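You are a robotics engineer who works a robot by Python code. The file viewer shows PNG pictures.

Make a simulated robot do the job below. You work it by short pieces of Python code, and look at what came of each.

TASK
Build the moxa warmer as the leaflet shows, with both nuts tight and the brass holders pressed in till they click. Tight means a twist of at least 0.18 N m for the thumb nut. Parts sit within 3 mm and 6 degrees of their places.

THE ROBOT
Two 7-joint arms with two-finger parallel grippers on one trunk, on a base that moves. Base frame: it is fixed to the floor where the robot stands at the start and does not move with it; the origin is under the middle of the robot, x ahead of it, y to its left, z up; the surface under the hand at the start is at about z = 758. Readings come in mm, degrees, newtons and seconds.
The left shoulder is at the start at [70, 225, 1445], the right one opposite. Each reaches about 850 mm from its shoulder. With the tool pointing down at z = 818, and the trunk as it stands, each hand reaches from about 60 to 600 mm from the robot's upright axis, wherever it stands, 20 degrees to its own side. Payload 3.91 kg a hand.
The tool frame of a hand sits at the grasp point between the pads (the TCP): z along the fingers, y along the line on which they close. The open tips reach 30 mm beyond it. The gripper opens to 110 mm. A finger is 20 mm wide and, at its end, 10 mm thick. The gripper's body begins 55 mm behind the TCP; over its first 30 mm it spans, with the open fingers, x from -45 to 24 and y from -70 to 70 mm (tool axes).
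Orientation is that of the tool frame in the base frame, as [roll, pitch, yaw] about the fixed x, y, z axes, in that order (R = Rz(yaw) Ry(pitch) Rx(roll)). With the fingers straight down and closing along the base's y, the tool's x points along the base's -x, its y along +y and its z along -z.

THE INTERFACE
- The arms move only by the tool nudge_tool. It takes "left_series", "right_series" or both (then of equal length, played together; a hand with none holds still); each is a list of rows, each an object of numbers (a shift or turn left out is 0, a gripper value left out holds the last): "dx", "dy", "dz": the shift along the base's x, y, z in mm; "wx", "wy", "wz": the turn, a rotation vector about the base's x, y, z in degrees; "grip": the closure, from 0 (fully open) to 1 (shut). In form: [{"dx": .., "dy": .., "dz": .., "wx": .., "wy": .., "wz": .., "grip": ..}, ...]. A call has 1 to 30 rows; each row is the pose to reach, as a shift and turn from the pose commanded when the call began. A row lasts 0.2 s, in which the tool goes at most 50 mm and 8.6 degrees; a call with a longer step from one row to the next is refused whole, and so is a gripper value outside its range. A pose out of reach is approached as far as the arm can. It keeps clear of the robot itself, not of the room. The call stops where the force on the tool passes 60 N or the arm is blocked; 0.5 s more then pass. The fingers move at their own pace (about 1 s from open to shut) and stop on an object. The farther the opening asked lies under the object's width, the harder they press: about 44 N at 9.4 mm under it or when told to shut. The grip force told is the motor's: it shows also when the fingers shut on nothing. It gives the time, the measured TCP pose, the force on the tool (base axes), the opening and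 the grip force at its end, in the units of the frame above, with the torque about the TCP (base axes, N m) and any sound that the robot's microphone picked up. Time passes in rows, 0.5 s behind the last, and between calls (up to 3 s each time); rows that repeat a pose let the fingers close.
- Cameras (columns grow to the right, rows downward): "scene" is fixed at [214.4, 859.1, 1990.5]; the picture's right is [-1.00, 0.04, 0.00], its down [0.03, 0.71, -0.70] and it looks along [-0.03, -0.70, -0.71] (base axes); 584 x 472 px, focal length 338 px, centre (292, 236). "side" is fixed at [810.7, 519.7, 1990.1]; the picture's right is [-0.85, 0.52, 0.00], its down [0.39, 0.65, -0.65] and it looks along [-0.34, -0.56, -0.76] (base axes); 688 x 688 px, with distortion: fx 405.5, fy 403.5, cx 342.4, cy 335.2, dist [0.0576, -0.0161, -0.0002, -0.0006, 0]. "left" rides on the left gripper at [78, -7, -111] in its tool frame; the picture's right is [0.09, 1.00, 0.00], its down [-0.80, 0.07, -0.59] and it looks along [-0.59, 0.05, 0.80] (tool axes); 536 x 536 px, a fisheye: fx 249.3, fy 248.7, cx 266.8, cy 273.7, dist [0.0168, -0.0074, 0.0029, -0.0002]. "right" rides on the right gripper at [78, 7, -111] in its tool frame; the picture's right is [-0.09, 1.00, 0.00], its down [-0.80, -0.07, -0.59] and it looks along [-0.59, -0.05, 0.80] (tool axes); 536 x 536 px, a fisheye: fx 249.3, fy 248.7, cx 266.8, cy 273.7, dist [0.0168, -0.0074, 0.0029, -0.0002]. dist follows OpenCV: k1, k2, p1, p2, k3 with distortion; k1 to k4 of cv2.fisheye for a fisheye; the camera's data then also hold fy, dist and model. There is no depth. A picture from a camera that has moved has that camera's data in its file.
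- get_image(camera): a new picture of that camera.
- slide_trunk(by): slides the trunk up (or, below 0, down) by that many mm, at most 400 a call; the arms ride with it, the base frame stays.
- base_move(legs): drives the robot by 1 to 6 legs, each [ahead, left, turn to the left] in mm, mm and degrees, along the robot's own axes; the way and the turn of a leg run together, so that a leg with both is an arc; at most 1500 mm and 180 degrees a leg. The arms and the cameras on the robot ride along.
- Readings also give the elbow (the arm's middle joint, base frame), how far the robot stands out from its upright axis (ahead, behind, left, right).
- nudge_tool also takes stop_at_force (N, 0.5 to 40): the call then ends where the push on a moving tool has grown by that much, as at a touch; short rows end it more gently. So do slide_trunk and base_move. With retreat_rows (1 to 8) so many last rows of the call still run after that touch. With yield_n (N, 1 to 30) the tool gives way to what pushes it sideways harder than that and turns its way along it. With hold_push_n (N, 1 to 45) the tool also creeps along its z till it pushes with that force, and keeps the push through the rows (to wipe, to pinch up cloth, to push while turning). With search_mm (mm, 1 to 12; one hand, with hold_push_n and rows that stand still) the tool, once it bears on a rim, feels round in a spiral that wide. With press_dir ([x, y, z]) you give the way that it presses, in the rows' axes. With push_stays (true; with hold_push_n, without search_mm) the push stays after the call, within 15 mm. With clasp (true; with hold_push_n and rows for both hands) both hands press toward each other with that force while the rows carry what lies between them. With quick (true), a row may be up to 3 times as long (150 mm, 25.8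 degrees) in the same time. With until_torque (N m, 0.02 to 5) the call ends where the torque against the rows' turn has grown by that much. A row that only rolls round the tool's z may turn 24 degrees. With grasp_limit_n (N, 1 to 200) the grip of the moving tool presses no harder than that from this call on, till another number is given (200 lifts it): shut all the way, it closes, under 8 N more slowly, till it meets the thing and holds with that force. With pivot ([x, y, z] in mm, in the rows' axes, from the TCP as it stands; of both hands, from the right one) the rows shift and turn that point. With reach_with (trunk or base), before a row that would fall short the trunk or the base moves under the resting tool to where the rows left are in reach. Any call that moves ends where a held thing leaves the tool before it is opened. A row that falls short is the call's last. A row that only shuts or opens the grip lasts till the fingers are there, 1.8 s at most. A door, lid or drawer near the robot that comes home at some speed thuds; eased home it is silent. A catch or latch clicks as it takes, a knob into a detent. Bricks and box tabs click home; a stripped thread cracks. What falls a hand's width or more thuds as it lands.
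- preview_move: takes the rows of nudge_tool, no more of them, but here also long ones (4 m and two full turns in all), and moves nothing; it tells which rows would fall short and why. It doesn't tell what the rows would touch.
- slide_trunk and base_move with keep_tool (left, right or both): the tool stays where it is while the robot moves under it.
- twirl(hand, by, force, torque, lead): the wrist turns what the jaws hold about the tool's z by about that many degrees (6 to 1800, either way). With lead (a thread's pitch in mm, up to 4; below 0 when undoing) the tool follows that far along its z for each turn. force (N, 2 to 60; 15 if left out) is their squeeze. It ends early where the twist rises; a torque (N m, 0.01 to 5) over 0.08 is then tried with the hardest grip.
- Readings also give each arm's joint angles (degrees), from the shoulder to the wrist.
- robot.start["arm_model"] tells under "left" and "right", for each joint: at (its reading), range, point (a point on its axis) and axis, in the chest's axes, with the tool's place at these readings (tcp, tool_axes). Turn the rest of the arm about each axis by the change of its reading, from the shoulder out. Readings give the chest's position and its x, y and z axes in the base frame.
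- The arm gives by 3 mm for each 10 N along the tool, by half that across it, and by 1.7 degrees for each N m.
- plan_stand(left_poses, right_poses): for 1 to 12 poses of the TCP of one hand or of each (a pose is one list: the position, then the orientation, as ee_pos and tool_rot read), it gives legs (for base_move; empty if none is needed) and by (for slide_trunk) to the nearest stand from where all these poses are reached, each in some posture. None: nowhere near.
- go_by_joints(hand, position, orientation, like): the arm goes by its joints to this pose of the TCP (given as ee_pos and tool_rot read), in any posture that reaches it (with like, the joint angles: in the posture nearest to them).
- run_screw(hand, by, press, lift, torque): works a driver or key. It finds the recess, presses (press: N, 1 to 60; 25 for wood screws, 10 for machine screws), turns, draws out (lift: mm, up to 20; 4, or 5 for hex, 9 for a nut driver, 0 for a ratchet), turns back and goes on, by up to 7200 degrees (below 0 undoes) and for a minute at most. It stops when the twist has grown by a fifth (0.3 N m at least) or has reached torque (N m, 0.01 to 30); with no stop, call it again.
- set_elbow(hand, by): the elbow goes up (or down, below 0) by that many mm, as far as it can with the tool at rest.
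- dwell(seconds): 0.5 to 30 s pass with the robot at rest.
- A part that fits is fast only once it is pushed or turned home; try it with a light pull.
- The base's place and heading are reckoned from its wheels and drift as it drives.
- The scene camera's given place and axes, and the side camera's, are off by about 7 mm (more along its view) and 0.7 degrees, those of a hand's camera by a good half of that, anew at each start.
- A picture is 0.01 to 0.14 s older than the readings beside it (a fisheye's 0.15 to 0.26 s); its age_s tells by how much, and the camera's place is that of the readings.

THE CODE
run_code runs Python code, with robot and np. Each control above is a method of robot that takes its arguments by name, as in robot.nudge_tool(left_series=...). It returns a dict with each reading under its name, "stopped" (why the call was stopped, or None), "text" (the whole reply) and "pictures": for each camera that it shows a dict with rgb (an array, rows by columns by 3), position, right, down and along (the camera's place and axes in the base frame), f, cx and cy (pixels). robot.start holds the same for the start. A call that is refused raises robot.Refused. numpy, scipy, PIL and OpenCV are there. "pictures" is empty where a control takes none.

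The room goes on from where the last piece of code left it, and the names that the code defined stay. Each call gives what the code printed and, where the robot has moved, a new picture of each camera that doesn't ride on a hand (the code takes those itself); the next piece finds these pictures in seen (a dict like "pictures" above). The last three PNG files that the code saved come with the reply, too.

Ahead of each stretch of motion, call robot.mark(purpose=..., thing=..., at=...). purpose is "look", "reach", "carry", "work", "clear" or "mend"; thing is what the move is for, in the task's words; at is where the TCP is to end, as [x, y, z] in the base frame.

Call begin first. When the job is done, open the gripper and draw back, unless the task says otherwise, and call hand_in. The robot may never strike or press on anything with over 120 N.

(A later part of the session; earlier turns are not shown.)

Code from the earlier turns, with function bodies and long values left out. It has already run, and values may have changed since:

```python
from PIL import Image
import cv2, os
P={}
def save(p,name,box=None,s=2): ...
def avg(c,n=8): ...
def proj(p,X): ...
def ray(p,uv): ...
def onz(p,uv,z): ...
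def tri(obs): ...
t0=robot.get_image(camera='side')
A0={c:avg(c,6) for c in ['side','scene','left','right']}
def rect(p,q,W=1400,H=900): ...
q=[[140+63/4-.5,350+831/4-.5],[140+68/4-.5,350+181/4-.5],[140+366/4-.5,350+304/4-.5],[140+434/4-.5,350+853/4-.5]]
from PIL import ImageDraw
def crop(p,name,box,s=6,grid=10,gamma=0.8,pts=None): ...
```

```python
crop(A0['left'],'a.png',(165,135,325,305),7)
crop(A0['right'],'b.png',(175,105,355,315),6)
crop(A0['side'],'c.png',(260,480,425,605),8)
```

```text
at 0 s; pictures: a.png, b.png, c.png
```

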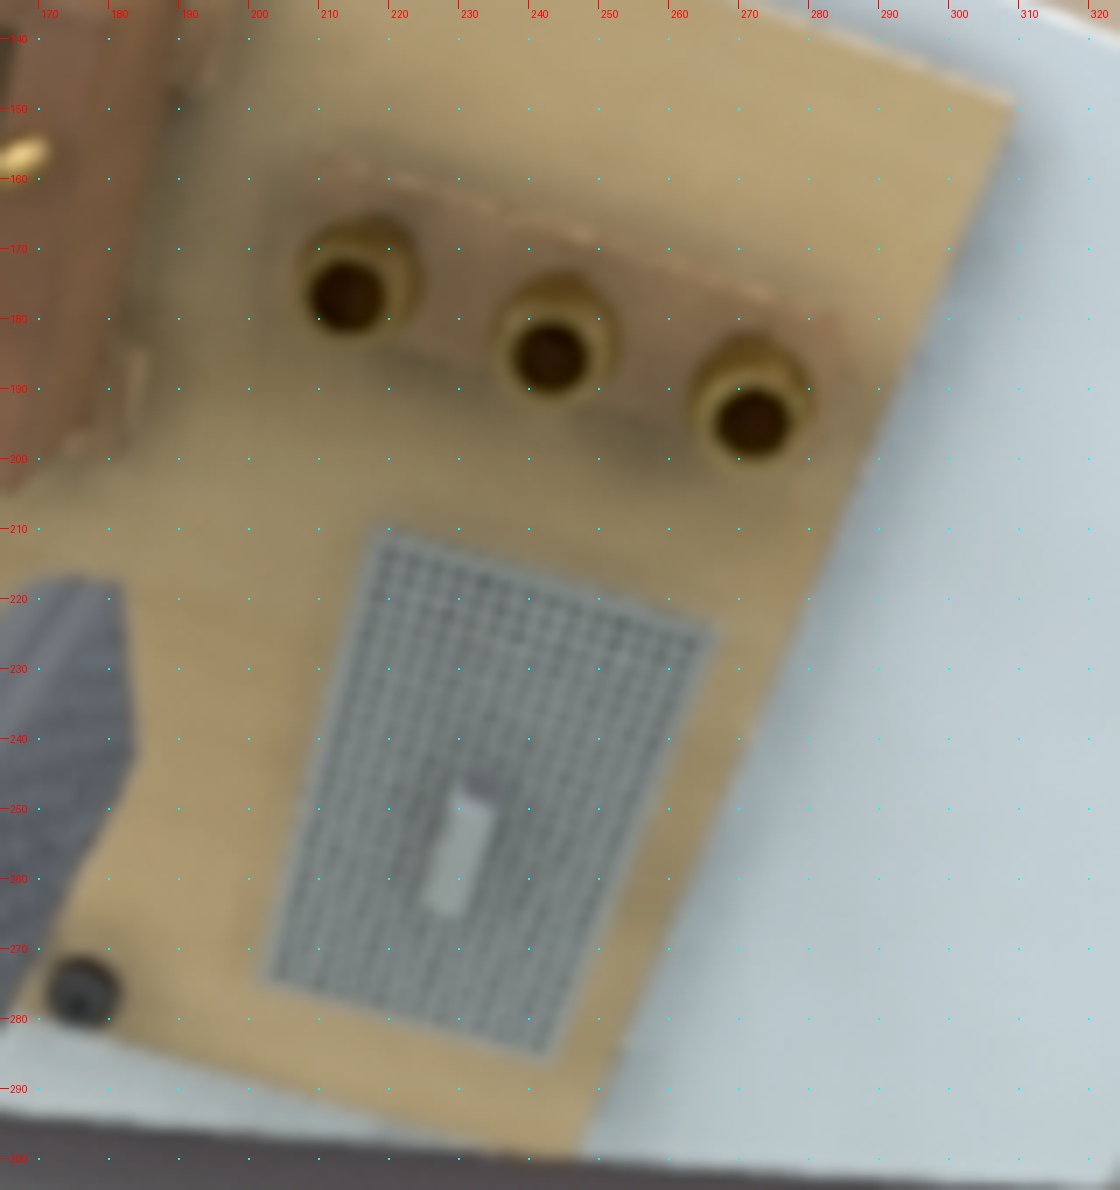

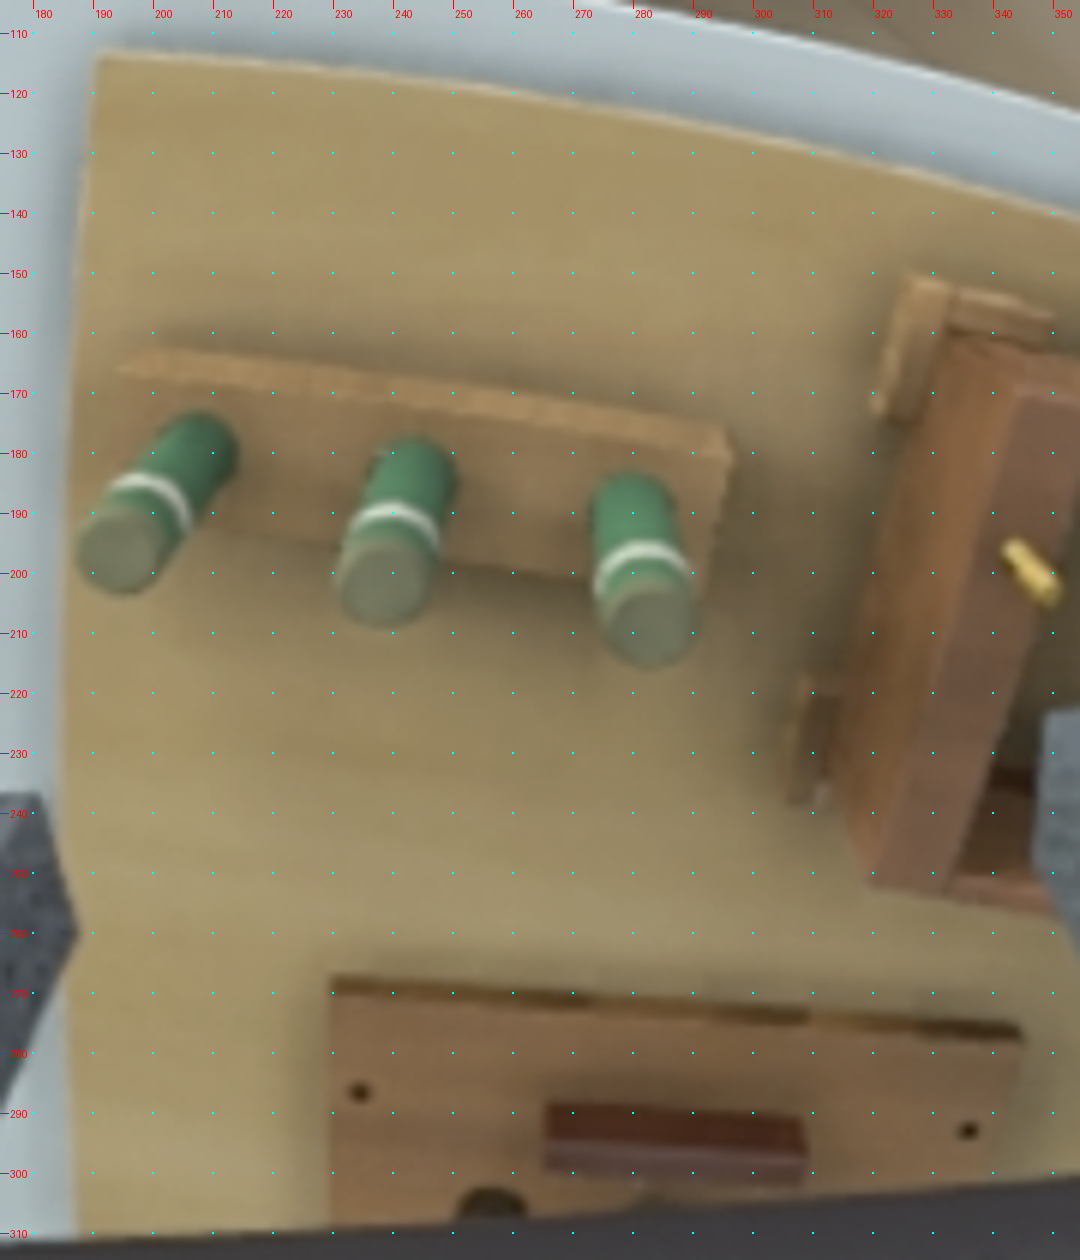

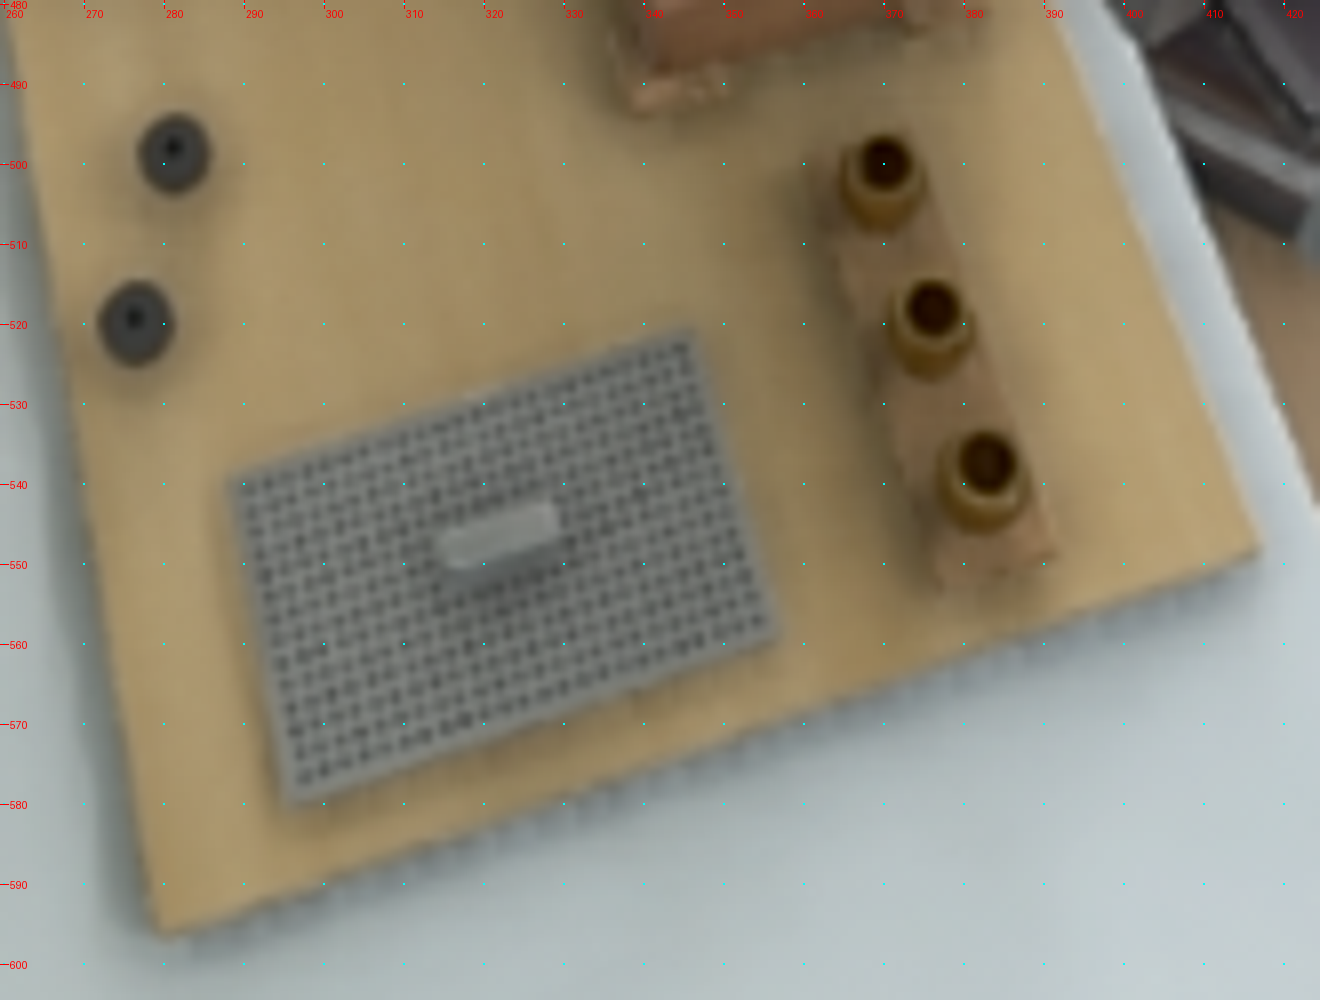

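```python
from scipy.optimize import least_squares
from scipy.spatial.transform import Rotation as Rot
IM={'L0':('left',A0['left']),'R0':('right',A0['right']),'S0':('side',A0['side'])}
OBS={}
OBS['L0']=dict(fo_nm=(74.2,120.3),fo_fm=(70.5,181.7),fo_fp=(166.5,204.8),fi_nm=(80.8,125),fi_fm=(77.5,179.7),fi_fp=(156.5,198.2),fi_np=(167.2,138.5),
 sb_m=(75,138.5),st_m=(67.7,140.7),sb_p=(169.5,156.2),st_p=(164.8,158.7),lh_m=(53.7,216.5),lh_p=(115.5,228.2),lb1=(68.8,235.5),lb2=(84.7,239.2),lb3=(101.7,243),
 lc_nm=(50.5,202.8),lc_np=(119.5,214.2),k3=(36.7,149.2),k2=(21.2,147.3),h1=(214.1,176.9),h2=(243.2,185.6),h3=(272.1,194.9),
 m_nm=(218.2,209.1),m_np=(267.6,224.1),m_fp=(243.4,287.1),m_fm=(201.4,274.8),tab=(230.1,256.9),nB=(175.9,277.8),mat_np=(309.8,149.1))
OBS['R0']=dict(fo_nm=(344.2,169.2),fo_fm=(319.5,252),fo_fp=(431.2,272),fo_np=(463.3,210),fi_nm=(356.8,178.5),fi_fm=(333.3,250),fi_fp=(425.7,267),fi_np=(453.7,211.3),
 sb_m=(343.5,196.3),st_m=(349.3,203.3),sb_p=(452.2,227.7),st_p=(459.8,235.7),h1=(466.7,242.2),h2=(482.2,247.3),h3=(494.3,252),lh_p=(335.8,292.8),m_nm=(441.3,263),m_np=(469.3,269.7),
 k1=(194.5,197),k2=(238,202.2),k3=(283,209.2),lh_m=(234.5,286.5),lc_nm=(229.5,270),lc_np=(345.3,278),mat_np=(506.7,208.2))
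OBS['S0']=dict(fo_nm=(357.6,410.1),fo_fm=(322.8,419.5),fo_fp=(341.8,480.5),fi_fm=(327,423.8),fi_nm=(357.3,415.8),fi_fp=(342.1,473.6),fi_np=(375.4,464),
 lh_m=(277.9,409.3),lh_p=(294.4,459.1),lb1=(267.8,424.6),lb2=(271.8,438.1),lb3=(276,452.4),lc_nm=(286.9,404.3),lc_np=(306,458.5),k1=(327.9,368.5),k2=(331.8,379.9),k3=(336.1,392.3),
 nB=(276.3,519.3),h1=(370,499.8),h2=(376.1,517.9),h3=(382.9,537.3),m_nm=(346.3,520),m_np=(357.4,559.5),m_fp=(295.4,580.5),m_fm=(287.5,539.3),tab=(321.6,546.4),mat_np=(417.3,547.9))
CAL={c:np.zeros(6) for c in ['left','right','side','scene']}
def fix(p,c,cal=None):
    v=(cal or CAL)[c]
    R=np.stack([p['right'],p['down'],p['along']],1)
    q=dict(p); q['position']=p['position']+R@v[:3]
    R2=R@Rot.from_rotvec(np.radians(v[3:])).as_matrix()
    q['right'],q['down'],q['along']=R2.T
    return q
PT={}
def BA(extra=None,verbose=True):
    global CAL
    names=sorted({n for o in OBS.values() for n in o if sum(n in o2 for o2 in OBS.values())>=2})
    x0=[tri([(fix(IM[i][1],IM[i][0]),o[n][:2]) for i,o in OBS.items() if n in o])[0] for n in names]
    cams=['left','right','side','scene']
    def un(x): return {c:x[6*i:6*i+6] for i,c in enumerate(cams)},{n:x[24+3*i:27+3*i] for i,n in enumerate(names)}
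    def f(x):
        cal,pt=un(x);r=[]
        for c in cams:
            s=np.array([2.3,2.3,3,.25,.25,.25]) if c in('left','right') else np.array([4,4,7,.4,.4,.4])
            r+=list(cal[c]/s)
        for i,o in OBS.items():
            q=fix(IM[i][1],IM[i][0],cal)
            ns=[n for n in o if n in pt]
            if ns: r+=list(((proj(q,np.array([pt[n] for n in ns]))-np.array([o[n][:2] for n in ns]))/np.array([[o[n][2] if len(o[n])>2 else 0.5] for n in ns])).ravel())
        if extra: r+=list(extra(cal,pt))
        return np.array(r)
    s=least_squares(f,np.concatenate([np.concatenate([CAL[c] for c in cams])]+x0),loss='soft_l1',f_scale=1.5)
    CAL,pt=un(s.x);PT.update(pt)
    cov=np.linalg.pinv(s.jac.T@s.jac);sd=np.sqrt(np.diag(cov))
    for i,c in enumerate(cams): print(c,CAL[c],sd[6*i:6*i+6])
    if verbose:
        for j,n in enumerate(names):
            print(n,pt[n].round(1),sd[24+3*j:27+3*j].round(1),{i:tuple(np.round(proj(fix(IM[i][1],IM[i][0]),pt[n])-o[n][:2],1).tolist()) for i,o in OBS.items() if n in o})
BA()
```

```text
left [-1.16  1.02  0.94 -0.18 -0.05 -0.04] [2.06 1.95 2.32 0.23 0.19 0.17]
right [ 0.74 -1.47 -1.15  0.04  0.07 -0.1 ] [2.16 2.07 2.34 0.22 0.21 0.18]
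side [-0.3   0.28 -2.38  0.06  0.13 -0.17] [3.58 3.58 5.76 0.18 0.17 0.2 ]
scene [ 0.  0.  0. -0.  0. -0.] [4.  4.  7.  0.4 0.4 0.4]
fi_fm [524.5 -38.6 837.2] [2.5 2.2 3.5] {'L0': (0.1, 0.0), 'R0': (0.2, -0.2), 'S0': (-0.6, -0.4)}
fi_fp [566.3 125.2 836.5] [2.6 2.2 3.4] {'L0': (-0.2, -0.0), 'R0': (0.0, -0.0), 'S0': (0.0, 0.3)}
fi_nm [424.8 -13.1 836.5] [2.3 2.2 3.5] {'L0': (0.3, -0.4), 'R0': (-0.1, 0.4), 'S0': (0.1, -0.7)}
fi_np [466.7 151.  836.4] [2.3 2.1 3.3] {'L0': (-0.1, 0.3), 'R0': (0.0, -0.2), 'S0': (0.2, -0.0)}
fo_fm [526.9 -58.1 836.7] [2.6 2.3 3.6] {'L0': (0.2, 0.0), 'R0': (0.0, 0.0), 'S0': (-0.1, -0.4)}
fo_fp [578.3 141.9 835.6] [2.6 2.2 3.5] {'L0': (-0.4, -0.1), 'R0': (0.2, -0.1), 'S0': (-0.2, 0.6)}
fo_nm [413.3 -29.2 835.3] [2.3 2.2 3.5] {'L0': (0.1, -0.5), 'R0': (-0.1, 0.4), 'S0': (0.0, -0.2)}
h1 [533.4 222.2 816.9] [2.5 2.3 3.6] {'L0': (-0.0, -0.0), 'R0': (-0.0, 0.0), 'S0': (0.0, 0.0)}
h2 [545.6 270.8 817.4] [2.6 2.4 3.7] {'L0': (0.1, -0.2), 'R0': (-0.2, 0.3), 'S0': (0.2, -0.0)}
h3 [558.4 319.3 815.7] [2.6 2.5 3.8] {'L0': (-0.0, -0.3), 'R0': (0.1, 0.2), 'S0': (-0.2, 0.2)}
k1 [ 423.6 -202.   867.7] [2.5 3.  4.8] {'R0': (-0.0, 0.0), 'S0': (0.1, 0.1)}
k2 [ 436.2 -154.9  866.1] [2.4 2.5 3.8] {'L0': (-0.1, 0.1), 'R0': (-0.0, -0.1), 'S0': (-0.0, 0.2)}
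k3 [ 448.7 -106.3  866.6] [2.4 2.3 3.5] {'L0': (-0.0, 0.2), 'R0': (0.0, -0.1), 'S0': (-0.1, -0.1)}
lb1 [ 677.1 -164.4  778.5] [3.3 3.8 5. ] {'L0': (0.1, 0.0), 'S0': (0.0, -0.1)}
lb2 [ 686.4 -112.8  778.8] [3.3 3.5 4.9] {'L0': (-0.0, -0.0), 'S0': (0.0, 0.1)}
lb3 [695.4 -61.8 778.7] [3.3 3.2 4.8] {'L0': (0.0, 0.0), 'S0': (-0.0, -0.1)}
lc_nm [ 589.  -201.3  776. ] [3.  3.1 4.4] {'L0': (-0.1, 0.1), 'R0': (-0.1, -0.0), 'S0': (0.1, 0.3)}
lc_np [624.    4.6 776.1] [2.9 2.3 4. ] {'L0': (-0.1, 0.2), 'R0': (-0.0, -0.1), 'S0': (0.1, 0.1)}
lh_m [ 623.7 -197.9  779.8] [3.2 3.1 4.3] {'L0': (0.1, 0.0), 'R0': (-0.1, 0.1), 'S0': (0.2, 0.1)}
lh_p [656.  -11.4 779.1] [3.  2.4 4. ] {'L0': (0.0, 0.1), 'R0': (-0.1, 0.0), 'S0': (0.1, 0.0)}
m_fm [774.1 178.7 768.3] [3.5 2.6 4.6] {'L0': (-0.0, 0.0), 'S0': (0.0, 0.0)}
m_fp [799.1 277.  771.2] [3.6 2.7 4.5] {'L0': (-0.0, 0.0), 'S0': (0.0, 0.0)}
m_nm [610.8 220.8 768.6] [2.8 2.4 4. ] {'L0': (-0.1, -0.0), 'R0': (0.1, -0.1), 'S0': (-0.1, 0.0)}
m_np [636.7 319.2 766.7] [3.  2.6 4.2] {'L0': (0.1, 0.0), 'R0': (-0.0, -0.0), 'S0': (-0.1, -0.1)}
mat_np [481.5 379.8 764.8] [2.6 2.8 4.2] {'L0': (0.1, 0.3), 'R0': (0.0, -0.3), 'S0': (-0.0, -0.2)}
nB [778.8 119.8 780.7] [3.5 2.7 4.5] {'L0': (-0.0, 0.0), 'S0': (0.0, 0.0)}
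sb_m [447.  -29.5 837.8] [2.4 2.2 3.5] {'L0': (0.0, -0.1), 'R0': (-0.0, 0.1)}
sb_p [494.  154.9 838.5] [2.4 2.2 3.4] {'L0': (0.1, -0.3), 'R0': (-0.1, 0.3)}
st_m [447.7 -28.5 859.6] [2.3 2.2 3.3] {'L0': (-0.0, 0.4), 'R0': (0.1, -0.2)}
st_p [494.9 155.2 860. ] [2.4 2.1 3.2] {'L0': (-0.1, 0.4), 'R0': (0.1, -0.4)}
tab [704.9 248.2 791. ] [3.2 2.6 4.3] {'L0': (-0.0, 0.0), 'S0': (0.0, 0.0)}
at 0 s; pictures: none, as the robot has not moved
```

```python
S0=fix(A0['side'],'side');L0=fix(A0['left'],'left');R0=fix(A0['right'],'right')
print('table',onz(S0,(458,632),758),onz(S0,(318,278),758))
print('nutA',onz(S0,(281.1,497.9),781))
print('handle',tri([(R0,(265,297)),(S0,(281.2,420.5))]),tri([(R0,(308.5,299.5)),(S0,(287.3,440.5)),(L0,(89.5,228.5))]))
print('leaflet',tri([(S0,(156.5,395)),(A0['scene'],(117,213))]),tri([(S0,(155.3,557.3)),(A0['scene'],(47,290))]),onz(S0,(248,562.8),758),onz(S0,(231,425.5),758))
print('drawer handle', [onz(R0,(96,83),z) for z in (700,650)])
def ori(psi): 
    y=(180+psi+180)%360-180
    return [180,0,y]
LP=[[705,248,805]+ori(-14.4),[705,248,900]+ori(-14.4),[495,56,900]+ori(-104.4),[495,56,815]+ori(-104.4),[779,120,800]+ori(-14),[779,120,880]+ori(-14),[494,155,880]+ori(-14),[545,270,830]+ori(-14),[515,52,930]+ori(-14)]
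RP=[[648,-106,815]+ori(80),[480,60,930]+ori(76),[775,65,800]+ori(20),[775,65,880]+ori(20),[447,-29,880]+ori(20),[424,-202,870]+ori(-14),[515,52,1000]+ori(-14)]
print(robot.plan_stand(left_poses=LP,right_poses=RP))
crop(A0['scene'],'a.png',(170,170,420,470),4,grid=20)
```

```text
table [510.13 572.86 758.  ] [ 167.58 -740.64  758.  ]
nutA [742.2   73.97 781.  ]
handle (array([ 636.05, -143.31,  799.08]), [array([0., 0.]), array([0., 0.])]) (array([648.4 , -68.16, 799.84]), [array([-0.9,  0.1]), array([ 0.7, -0.1]), array([0.5, 0.8])])
leaflet (array([ 925.95, -261.43, 1031.15]), [array([-0. ,  0.6]), array([ 0.2, -0.3])]) (array([1029.38,  141.82, 1037.44]), [array([-0.2,  1.1]), array([ 0.4, -0.5])]) [888.13 171.73 758.  ] [ 780.61 -236.86  758.  ]
drawer handle [array([ 215.48, -406.81,  700.  ]), array([ 200.25, -441.  ,  650.  ])]
{'stopped': None, 'text': 'legs: None\nby: None', 'legs': None, 'by': None, 'pictures': {}}
at 0 s; pictures: scene, side, a.png
```

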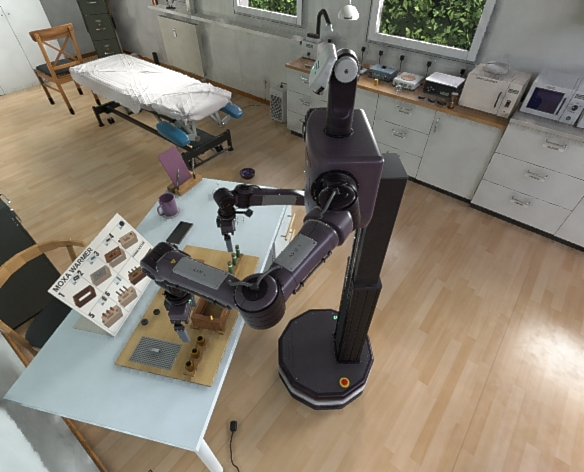

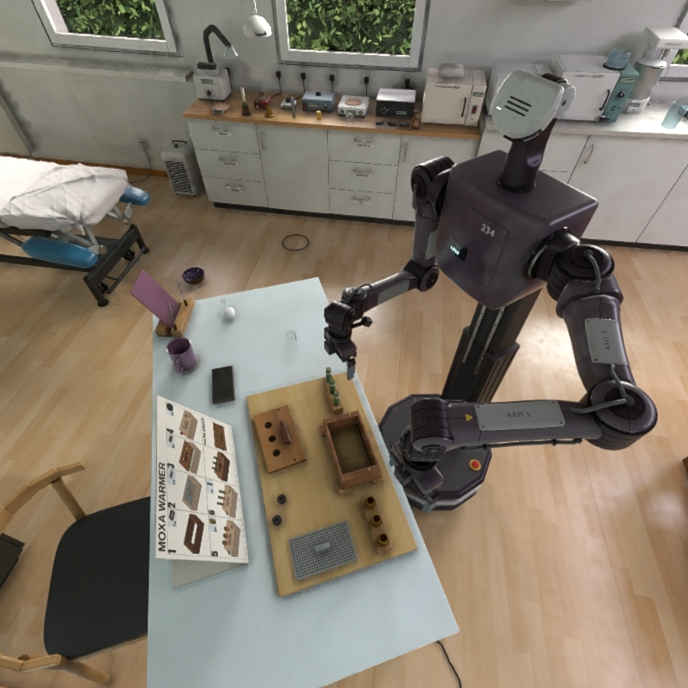

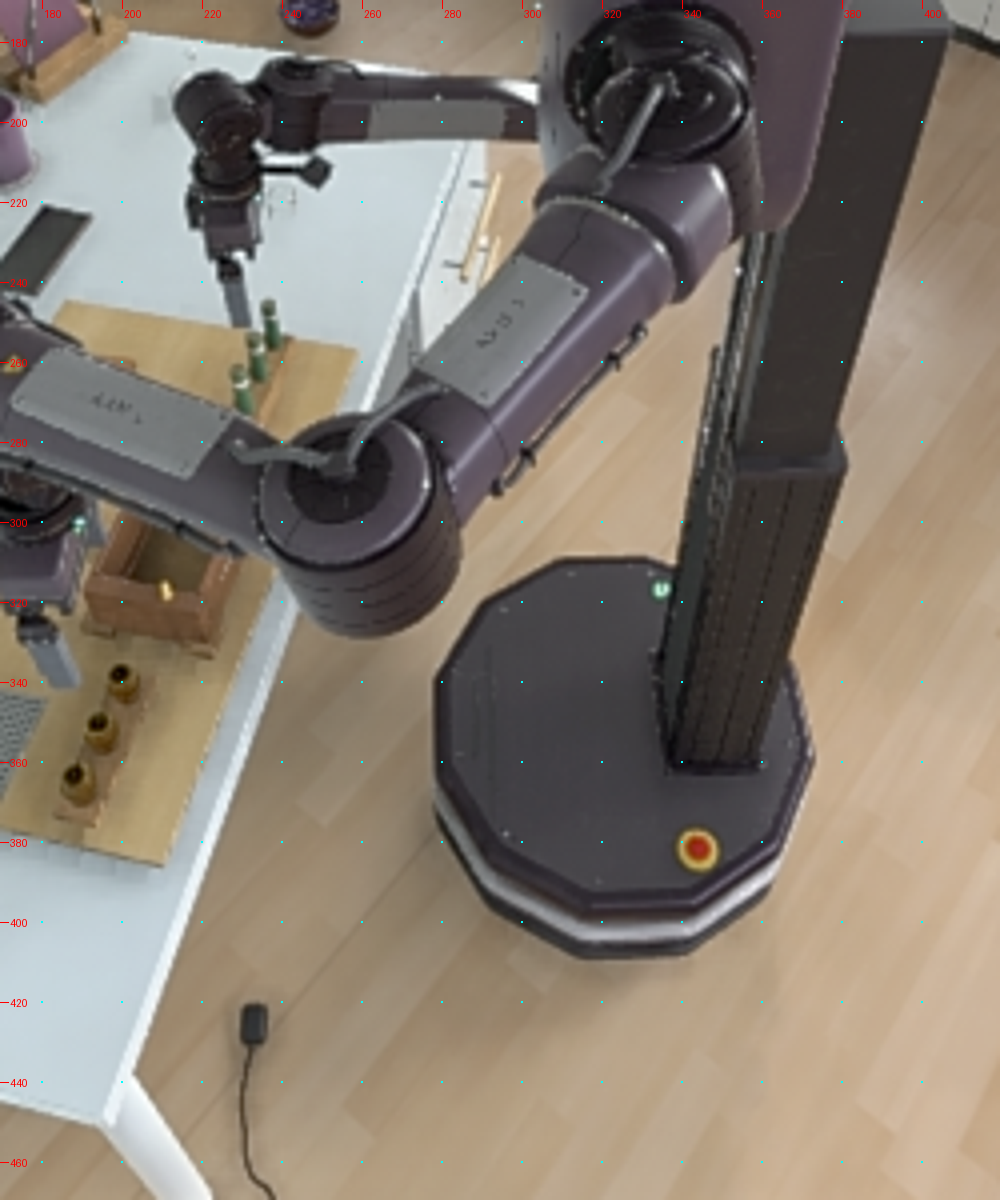

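```python
AM=robot.start['arm_model']
def fk(h,q,links=False):
    m=AM[h];R=np.eye(3);t=np.zeros(3);pts=[];axs=[]
    for i in range(7):
        a=np.array(m['axis'][i]);a=a/np.linalg.norm(a);p=np.array(m['point'][i])
        pts.append(R@p+t);axs.append(R@a)
        th=np.radians(q[i]-m['at'][i]);K=np.array([[0,-a[2],a[1]],[a[2],0,-a[0]],[-a[1],a[0],0]])
        Ri=np.eye(3)+np.sin(th)*K+(1-np.cos(th))*K@K
        t=t+R@(p-Ri@p);R=R@Ri
    P=R@np.array(m['tcp'])+t;T=R@np.array(m['tool_axes']).T
    return (P,T,np.array(pts),np.array(axs)) if links else (P,T)
def Rpsi(psi): return Rot.from_euler('xyz',[180,0,180+psi],degrees=True).as_matrix()
def ik(h,P,T,q0,chest,head=0,it=150):
    Rc=Rot.from_euler('z',head,degrees=True).as_matrix()
    P=Rc.T@(np.array(P)-chest);T=Rc.T@T
    rg=np.array(AM[h]['range']);mid=rg.mean(1);hw=(rg[:,1]-rg[:,0])/2
    q=np.array(q0,float)
    for k in range(it):
        p,t,pts,axs=fk(h,q,True)
        e=np.r_[(P-p)/300,Rot.from_matrix(T@t.T).as_rotvec()]
        J=np.r_[np.cross(axs,p-pts).T/300,axs.T]
        Ji=J.T@np.linalg.inv(J@J.T+1e-3*np.eye(6))
        g=-((q-mid)/hw)**5*0.15*(k<it-15)
        dq=Ji@e+(np.eye(7)-Ji@J)@g
        dq*=min(1,0.2/np.abs(dq).max())
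        q=np.clip(q+np.degrees(dq),rg[:,0],rg[:,1])
    return q,np.linalg.norm(P-p),np.degrees(np.linalg.norm(e[3:])),Rc@pts[3]+chest
def test(h,lst,chest,q=None,head=0):
    q=AM[h]['at'] if q is None else q
    for P,psi in lst:
        q,e,a,el=ik(h,P,Rpsi(psi),q,np.array(chest,float),head)
        print(h,P,psi,q.round(0),round(e,1),round(a,1),el.round(0))
LL=[([600,280,950],0),([705,248,900],-14.4),([705,248,803],-14.4),([600,150,900],-60),([495,56,900],-104.4),([495,56,815],-104.4),([600,100,900],-50),([779,120,880],-14),([779,120,798],-14),([742,74,798],-14),([494,155,880],-14),([447,-29,880],-14),([545,270,830],-14),([515,52,930],-14),([495,56,900],30),([495,56,900],75.6)]
RL=[([550,-110,900],40),([642,-106,900],80),([642,-106,812],80),([480,60,930],76),([480,60,880],76),([742,74,880],20),([742,74,800],20),([447,-29,880],20),([424,-202,870],-14),([424,-202,980],-14),([515,52,1000],-14)]
for ch in ([150,60,1245],[180,100,1295]):
    print(ch);test('left',LL,ch);test('right',RL,ch)
```

```text
[150, 60, 1245]
left [600, 280, 950] 0 [ 102.   49. -111.  107.  -76.    4.  147.] 0.0 0.0 [ 424.  496. 1283.]
left [705, 248, 900] -14.4 [  91.   29. -109.   73.  -73.    6.  120.] 0.0 0.0 [ 486.  414. 1246.]
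left [705, 248, 803] -14.4 [ 73.  26. -97.  60. -70.  -6. 110.] 0.0 0.0 [ 481.  396. 1165.]
left [600, 150, 900] -60 [  95.   25. -113.   98.  -69.    2.  102.] 0.0 0.0 [ 493.  396. 1265.]
left [495, 56, 900] -104.4 [  98.   10. -114.  110.  -66.    0.   84.] 0.0 0.0 [ 512.  317. 1281.]
left [495, 56, 815] -104.4 [  80.   11. -112.   99.  -68.  -13.   73.] 0.0 0.0 [ 507.  320. 1188.]
left [600, 100, 900] -50 [  95.   17. -112.   93.  -69.    4.  116.] 0.0 0.0 [ 507.  352. 1263.]
left [779, 120, 880] -14 [  86.  -11. -131.   24.  -67.   34.  119.] 0.0 0.0 [ 505.  212. 1213.]
left [779, 120, 798] -14 [  76.  -16. -147.   16.  -44.   49.  139.] 46.9 9.2 [ 488.  191. 1160.]
left [742, 74, 798] -14 [  76.  -17. -133.   20.  -60.   30.  126.] 0.0 0.0 [ 487.  183. 1165.]
left [494, 155, 880] -14 [  87.   32. -108.  118.  -73.  -11.  160.] 0.0 0.0 [ 478.  428. 1227.]
left [447, -29, 880] -14 [ 76.  -3. -97.  97. -84. -15. 172.] 6.0 4.2 [ 504.  249. 1170.]
left [545, 270, 830] -14 [  74.   51. -100.  107.  -71.  -16.  130.] 0.0 0.0 [ 410.  505. 1187.]
left [515, 52, 930] -14 [  96.   12. -106.  107.  -74.    2.  170.] 0.0 0.0 [ 511.  327. 1272.]
left [495, 56, 900] 30 [ 71.  14. -87. 107. -84. -21. 172.] 44.6 38.4 [ 496.  338. 1154.]
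left [495, 56, 900] 75.6 [  -0.   -3.  -36.  115.   -6. -115.  118.] 5.7 1.7 [230. 253. 947.]
right [550, -110, 900] 40 [  -1.    6.  -15.  119.   12. -115.  -36.] 7.4 2.2 [ 231. -192.  946.]
right [642, -106, 900] 80 [  15.    2.  -13.   99.   12. -115.  -79.] 0.0 0.0 [ 313. -171.  961.]
right [642, -106, 812] 80 [  11.    0.  -12.   90.   12. -101.  -80.] 0.0 0.0 [ 290. -163.  954.]
right [480, 60, 930] 76 [   4.    1.  -44.  120.    7. -115.  -39.] 24.4 7.4 [ 253. -159.  947.]
right [480, 60, 880] 76 [   2.    5.  -46.  115.   12. -114.  -42.] 0.0 0.0 [ 241. -178.  946.]
right [742, 74, 880] 20 [ 40. -17. -20.  54.   9. -98.  -3.] 0.0 0.0 [ 415.  -74. 1041.]
right [742, 74, 800] 20 [ 48. -13. -20.  32. -36. -80.  38.] 0.0 0.0 [ 443.  -91. 1065.]
right [447, -29, 880] 20 [ -12.   14.  -35.  130.   11. -112.    6.] 0.0 0.0 [ 170. -227.  954.]
right [424, -202, 870] -14 [ -31.   14.   -4.  137.   33. -108.   -7.] 0.0 0.0 [  83. -236.  984.]
right [424, -202, 980] -14 [ -20.    5.    6.  144.   10. -115.    2.] 55.0 10.7 [ 135. -197.  957.]
right [515, 52, 1000] -14 [  15.   -6.  -38.  119.    6. -115.   47.] 66.1 19.9 [ 307. -124.  962.]
[180, 100, 1295]
left [600, 280, 950] 0 [  90.   45. -107.  109.  -74.   -5.  153.] 0.0 0.0 [ 470.  522. 1293.]
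left [705, 248, 900] -14.4 [  82.   27. -104.   76.  -72.   -2.  125.] 0.0 0.0 [ 517.  443. 1255.]
left [705, 248, 803] -14.4 [ 63.  23. -89.  59. -69. -16. 109.] 0.0 0.0 [ 500.  420. 1169.]
left [600, 150, 900] -60 [  86.   20. -110.   96.  -69.   -6.  106.] 0.0 0.0 [ 532.  407. 1269.]
left [495, 56, 900] -104.4 [  87.    2. -113.  103.  -67.   -7.   86.] 0.0 0.0 [ 545.  314. 1275.]
left [495, 56, 815] -104.4 [  67.    4. -109.   90.  -69.  -22.   71.] 0.0 0.0 [ 520.  326. 1175.]
left [600, 100, 900] -50 [  85.   11. -109.   90.  -70.   -4.  119.] 0.0 0.0 [ 541.  361. 1265.]
left [779, 120, 880] -14 [  79.  -14. -124.   22.  -67.   24.  120.] 0.0 0.0 [ 525.  234. 1232.]
left [779, 120, 798] -14 [  70.  -20. -147.   15.  -36.   49.  150.] 75.6 15.6 [ 501.  211. 1185.]
left [742, 74, 798] -14 [  69.  -23. -147.   17.  -49.   37.  140.] 3.6 1.6 [ 493.  196. 1184.]
left [494, 155, 880] -14 [  75.   25. -106.  113.  -75.  -21.  163.] 0.0 0.0 [ 515.  431. 1218.]
left [447, -29, 880] -14 [ 65. -11. -98.  86. -84. -24. 172.] 2.9 1.6 [ 508.  249. 1171.]
left [545, 270, 830] -14 [ 61.  45. -94. 105. -70. -26. 131.] 0.0 0.0 [ 441.  523. 1185.]
left [515, 52, 930] -14 [  85.    4. -104.  101.  -76.   -8.  172.] 0.0 0.1 [ 544.  327. 1264.]
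left [495, 56, 900] 30 [ 55.   5. -80.  98. -84. -39. 172.] 72.7 33.9 [ 493.  332. 1126.]
left [495, 56, 900] 75.6 [   6.    5.  -57.  108.   25. -109.  109.] 0.0 0.0 [289. 331. 998.]
right [550, -110, 900] 40 [ -11.    8.  -10.  120.   17. -108.  -45.] 0.0 0.0 [ 208. -162.  999.]
right [642, -106, 900] 80 [   6.    3.   -7.  102.   12. -108.  -84.] 0.0 0.0 [ 296. -139.  999.]
right [642, -106, 812] 80 [  3.   0.  -4.  91.   5. -94. -81.] 0.0 0.0 [ 282. -126.  997.]
right [480, 60, 930] 76 [  -5.   11.  -43.  124.   12. -113.  -43.] 0.0 0.0 [ 234. -172.  998.]
right [480, 60, 880] 76 [  -8.   12.  -44.  118.   15. -105.  -45.] 0.0 0.0 [ 221. -178. 1000.]
right [742, 74, 880] 20 [ 30. -12. -22.  63.  16. -96. -11.] 0.0 0.0 [ 409.  -58. 1053.]
right [742, 74, 800] 20 [ 35.  -9. -19.  46. -27. -81.  27.] 0.0 0.0 [ 429.  -75. 1063.]
right [447, -29, 880] 20 [ -26.   16.  -26.  130.    9. -100.    1.] 0.0 0.0 [ 134. -201. 1026.]
right [424, -202, 870] -14 [-36.   5.   3. 131.  46. -98. -31.] 0.0 0.0 [  86. -156. 1042.]
right [424, -202, 980] -14 [ -34.    7.   10.  144.   27. -115.  -15.] 19.3 1.5 [  97. -169. 1037.]
right [515, 52, 1000] -14 [   2.    3.  -36.  126.    6. -115.   45.] 38.6 11.7 [ 274. -129.  996.]
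at 0 s; pictures: none, as the robot has not moved
```

```python
n_=np.array([0.9676,-0.2524,0]);p_=np.array([361,0,0])
for uv in [(273.5,255),(275,275)]:
    for off in (0,30,60):
        d=ray(A0['scene'],uv);o=A0['scene']['position'];print(uv,off,(o+d*((p_-o)@n_+off)/(d@n_)).round(0))
LL=[([700,320,950],0),([705,248,900],-14.4),([705,248,803],-14.4),([600,150,900],-60),([495,56,900],-104.4),([495,56,815],-104.4),([600,100,900],-50),([779,120,880],-50),([779,120,798],-50),([742,74,798],-50),([494,155,880],-50),([447,-29,880],-50),([545,270,830],-60),([515,52,930],-60),([502,2,930],-60)]
RL=[([620,-110,880],0),([642,-106,900],80),([642,-106,812],80),([480,60,930],76),([480,60,880],76),([742,74,880],20),([742,74,800],20),([447,-29,920],20),([447,-29,880],20),([424,-202,870],76),([424,-202,980],76),([515,52,1000],76)]
for ch in ([205,20,1305],):
    print(ch);test('left',LL,ch);test('right',RL,ch)
test('right',RL[-3:]+[([528,102,1000],76),([528,102,920],76)],[205,20,1420])
print(robot.plan_stand(left_poses=[p+ori(a) for p,a in LL[:10]]))
print(robot.plan_stand(right_poses=[p+ori(a) for p,a in RL[:9]]))
```

```text
(273.5, 255) 0 [ 270. -347.  634.]
(273.5, 255) 30 [ 275. -448.  521.]
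(273.5, 255) 60 [ 280. -549.  408.]
(275, 275) 0 [ 269. -353.  454.]
(275, 275) 30 [ 273. -455.  326.]
(275, 275) 60 [ 278. -556.  198.]
[205, 20, 1305]
left [700, 320, 950] 0 [  88.   52. -105.   89.  -74.   -1.  127.] 0.0 0.0 [ 469.  468. 1295.]
left [705, 248, 900] -14.4 [  80.   41. -102.   84.  -71.   -5.  118.] 0.0 0.0 [ 504.  427. 1260.]
left [705, 248, 803] -14.4 [ 60.  36. -88.  68. -66. -16. 104.] 0.0 0.0 [ 492.  402. 1180.]
left [600, 150, 900] -60 [  82.   36. -109.  106.  -69.  -12.   99.] 0.0 0.0 [ 520.  405. 1266.]
left [495, 56, 900] -104.4 [  85.   17. -115.  117.  -68.  -16.   83.] 0.0 0.0 [ 560.  313. 1272.]
left [495, 56, 815] -104.4 [  63.   20. -108.  103.  -68.  -30.   66.] 0.0 0.0 [ 525.  329. 1171.]
left [600, 100, 900] -50 [  83.   27. -109.  103.  -69.  -11.  115.] 0.0 0.0 [ 544.  361. 1266.]
left [779, 120, 880] -50 [  78.   10. -103.   50.  -71.    1.   81.] 0.0 0.0 [ 561.  279. 1239.]
left [779, 120, 798] -50 [ 63.   1. -83.  24. -67. -16.  58.] 0.0 0.0 [ 539.  231. 1172.]
left [742, 74, 798] -50 [ 59.   4. -80.  39. -69. -24.  68.] 0.0 0.0 [ 530.  245. 1156.]
left [494, 155, 880] -50 [  72.   42. -108.  122.  -71.  -27.  118.] 0.0 0.0 [ 493.  430. 1230.]
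left [447, -29, 880] -50 [  75.   -0. -111.  107.  -74.  -20.  147.] 0.0 0.0 [ 558.  223. 1223.]
left [545, 270, 830] -60 [ 53.  60. -89. 109. -64. -26.  72.] 0.0 0.0 [ 402.  495. 1207.]
left [515, 52, 930] -60 [  90.   17. -113.  117.  -69.  -10.  128.] 0.0 0.0 [ 562.  314. 1298.]
left [502, 2, 930] -60 [  90.    7. -112.  112.  -69.   -8.  134.] 0.0 0.0 [ 570.  260. 1297.]
right [620, -110, 880] 0 [  -1.    4.  -20.  106.   14. -104.    7.] 0.0 0.0 [ 284. -219. 1005.]
right [642, -106, 900] 80 [   4.    3.  -20.  104.   13. -107.  -73.] 0.0 0.0 [ 309. -213. 1007.]
right [642, -106, 812] 80 [  1.   0. -17.  92.   9. -93. -72.] 0.0 0.0 [ 295. -201. 1006.]
right [480, 60, 930] 76 [   1.    6.  -56.  116.   11. -112.  -30.] 0.0 0.0 [ 286. -220. 1005.]
right [480, 60, 880] 76 [  -2.    7.  -56.  110.   11. -104.  -31.] 0.0 0.0 [ 273. -227. 1005.]
right [742, 74, 880] 20 [ 31. -17. -26.  58.  -2. -93.  13.] 0.0 0.0 [ 432. -111. 1071.]
right [742, 74, 800] 20 [ 42. -15. -31.  32. -36. -72.  47.] 0.0 0.0 [ 476. -121. 1103.]
right [447, -29, 920] 20 [ -15.   18.  -45.  130.    5. -108.   23.] 0.0 0.0 [ 210. -285. 1021.]
right [447, -29, 880] 20 [ -14.   21.  -49.  125.   15. -101.   17.] 0.0 0.0 [ 216. -299. 1024.]
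right [424, -202, 870] 76 [-42.  15. -16. 135.  43. -91. -97.] 0.0 0.0 [  89. -281. 1077.]
right [424, -202, 980] 76 [ -35.   40.  -22.  144.   52. -111.  -84.] 49.7 8.1 [ 152. -394. 1102.]
right [515, 52, 1000] 76 [   6.   -1.  -49.  119.    7. -115.  -32.] 29.8 9.0 [ 315. -185. 1009.]
right [424, -202, 870] 76 [-22.  44. -25. 112. -53. -58.  16.] 0.0 0.0 [ 204. -408. 1207.]
right [424, -202, 980] 76 [ 42.  68. -87. 132. -68. -40.  70.] 0.0 0.0 [ 359. -477. 1323.]
right [515, 52, 1000] 76 [  81.    4. -112.  101.  -69.  -13.  111.] 0.0 0.0 [ 566. -210. 1366.]
right [528, 102, 1000] 76 [  80.   -4. -110.   90.  -70.  -10.  109.] 0.0 0.0 [ 562. -165. 1361.]
right [528, 102, 920] 76 [  60.   -2. -103.   76.  -72.  -27.   92.] 0.0 0.0 [ 526. -174. 1266.]
{'stopped': None, 'text': 'legs: [[225.0, 0.0, 0.0]]\nby: -300.0', 'legs': [[225.0, 0.0, 0.0]], 'by': -300.0, 'pictures': {}}
{'stopped': None, 'text': 'legs: [[225.0, 150.0, 0.0], [0.0, 0.0, 15.0]]\nby: -100.0', 'legs': [[225.0, 150.0, 0.0], [0.0, 0.0, 15.0]], 'by': -100.0, 'pictures': {}}
at 0 s; pictures: scene, side
```

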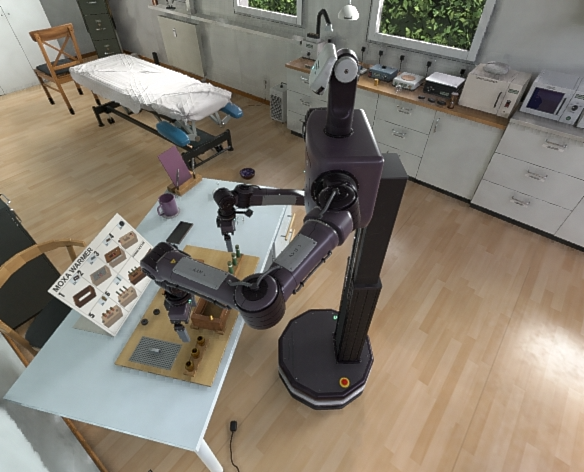

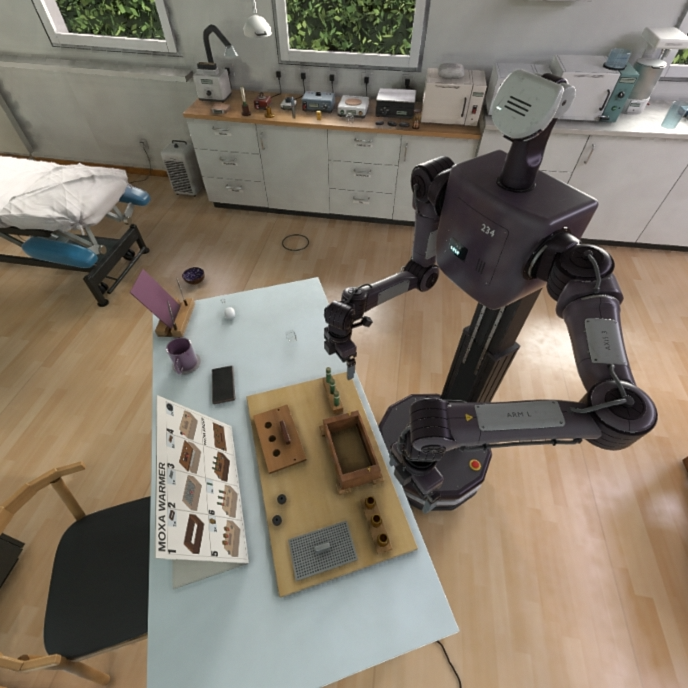

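```python
for uv in [(383,165),(412,142),(444,119.5)]: print(onz(L0,uv,0))
print(onz(L0,(397,177),758),onz(L0,(324,303),758))
crop(A0['left'],'a.png',(300,80,536,330),4,grid=20)
```

```text
[584.03 906.36   0.  ]
[ 422.49 1042.65    0.  ]
[ 239.14 1212.79    0.  ]
[503.14 565.49 758.  ] [845.67 483.15 758.  ]
at 0 s; pictures: a.png
```

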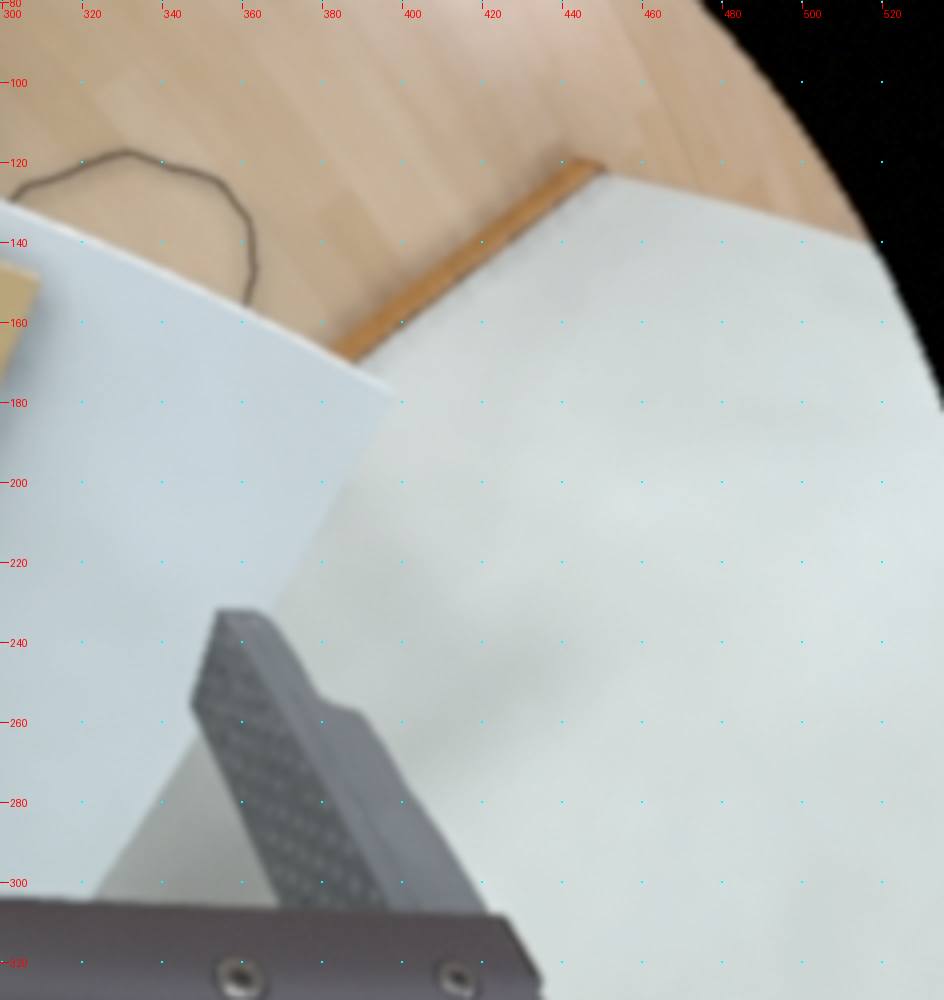

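```python
ST={}
def upd(r,show=True,h=None):
    ST.update({k:v for k,v in r.items() if k!='pictures'})
    if show:
        for l in r['text'].split('\n'):
            if h and l.startswith('left_' if h=='right' else 'right_'): continue
            if l.startswith(('stands out','chest axes','trunk travel')): continue
            print(l)
    return r
robot.mark(purpose='reach',thing='mesh screen',at=[717,335,964])
r=upd(robot.base_move(legs=[[215,30,0]]))
if not r['stopped']:
    IM['L1']=('left',avg('left',4));IM['R1']=('right',avg('right',4))
    save(IM['L1'][1],'a.png');save(IM['R1'][1],'b.png')
```

```text
time: 2.5
left_ee_pos: [716.5, 336.0, 1105.1]
left_tool_rot: [-179.9, -0.4, -180.0]
left_wrist_force: [0.0, 0.1, 0.5]
left_wrist_torque: [0.0, 0.0, 0.03]
left_finger_gap: 110.1
left_finger_force: 0.0
left_joint angles: [77.6, 54.0, -86.0, 88.2, -83.6, -7.0, 123.6]
left_elbow: [468.7, 486.8, 1403.7]
right_ee_pos: [639.2, -94.4, 1013.7]
right_tool_rot: [-179.8, -0.3, 179.9]
right_wrist_force: [0.3, 0.3, 1.3]
right_wrist_torque: [0.03, 0.01, 0.0]
right_finger_gap: 110.0
right_finger_force: 0.1
right_joint angles: [-2.2, -4.3, -8.7, 104.3, -20.5, -103.5, 28.6]
right_elbow: [291.7, -170.4, 1146.5]
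robot x, y, heading: [210.8, 32.1, -0.4]
chest position: [218.0, 31.9, 1445.0]
at 3 s; pictures: scene, side, a.png, b.png
```

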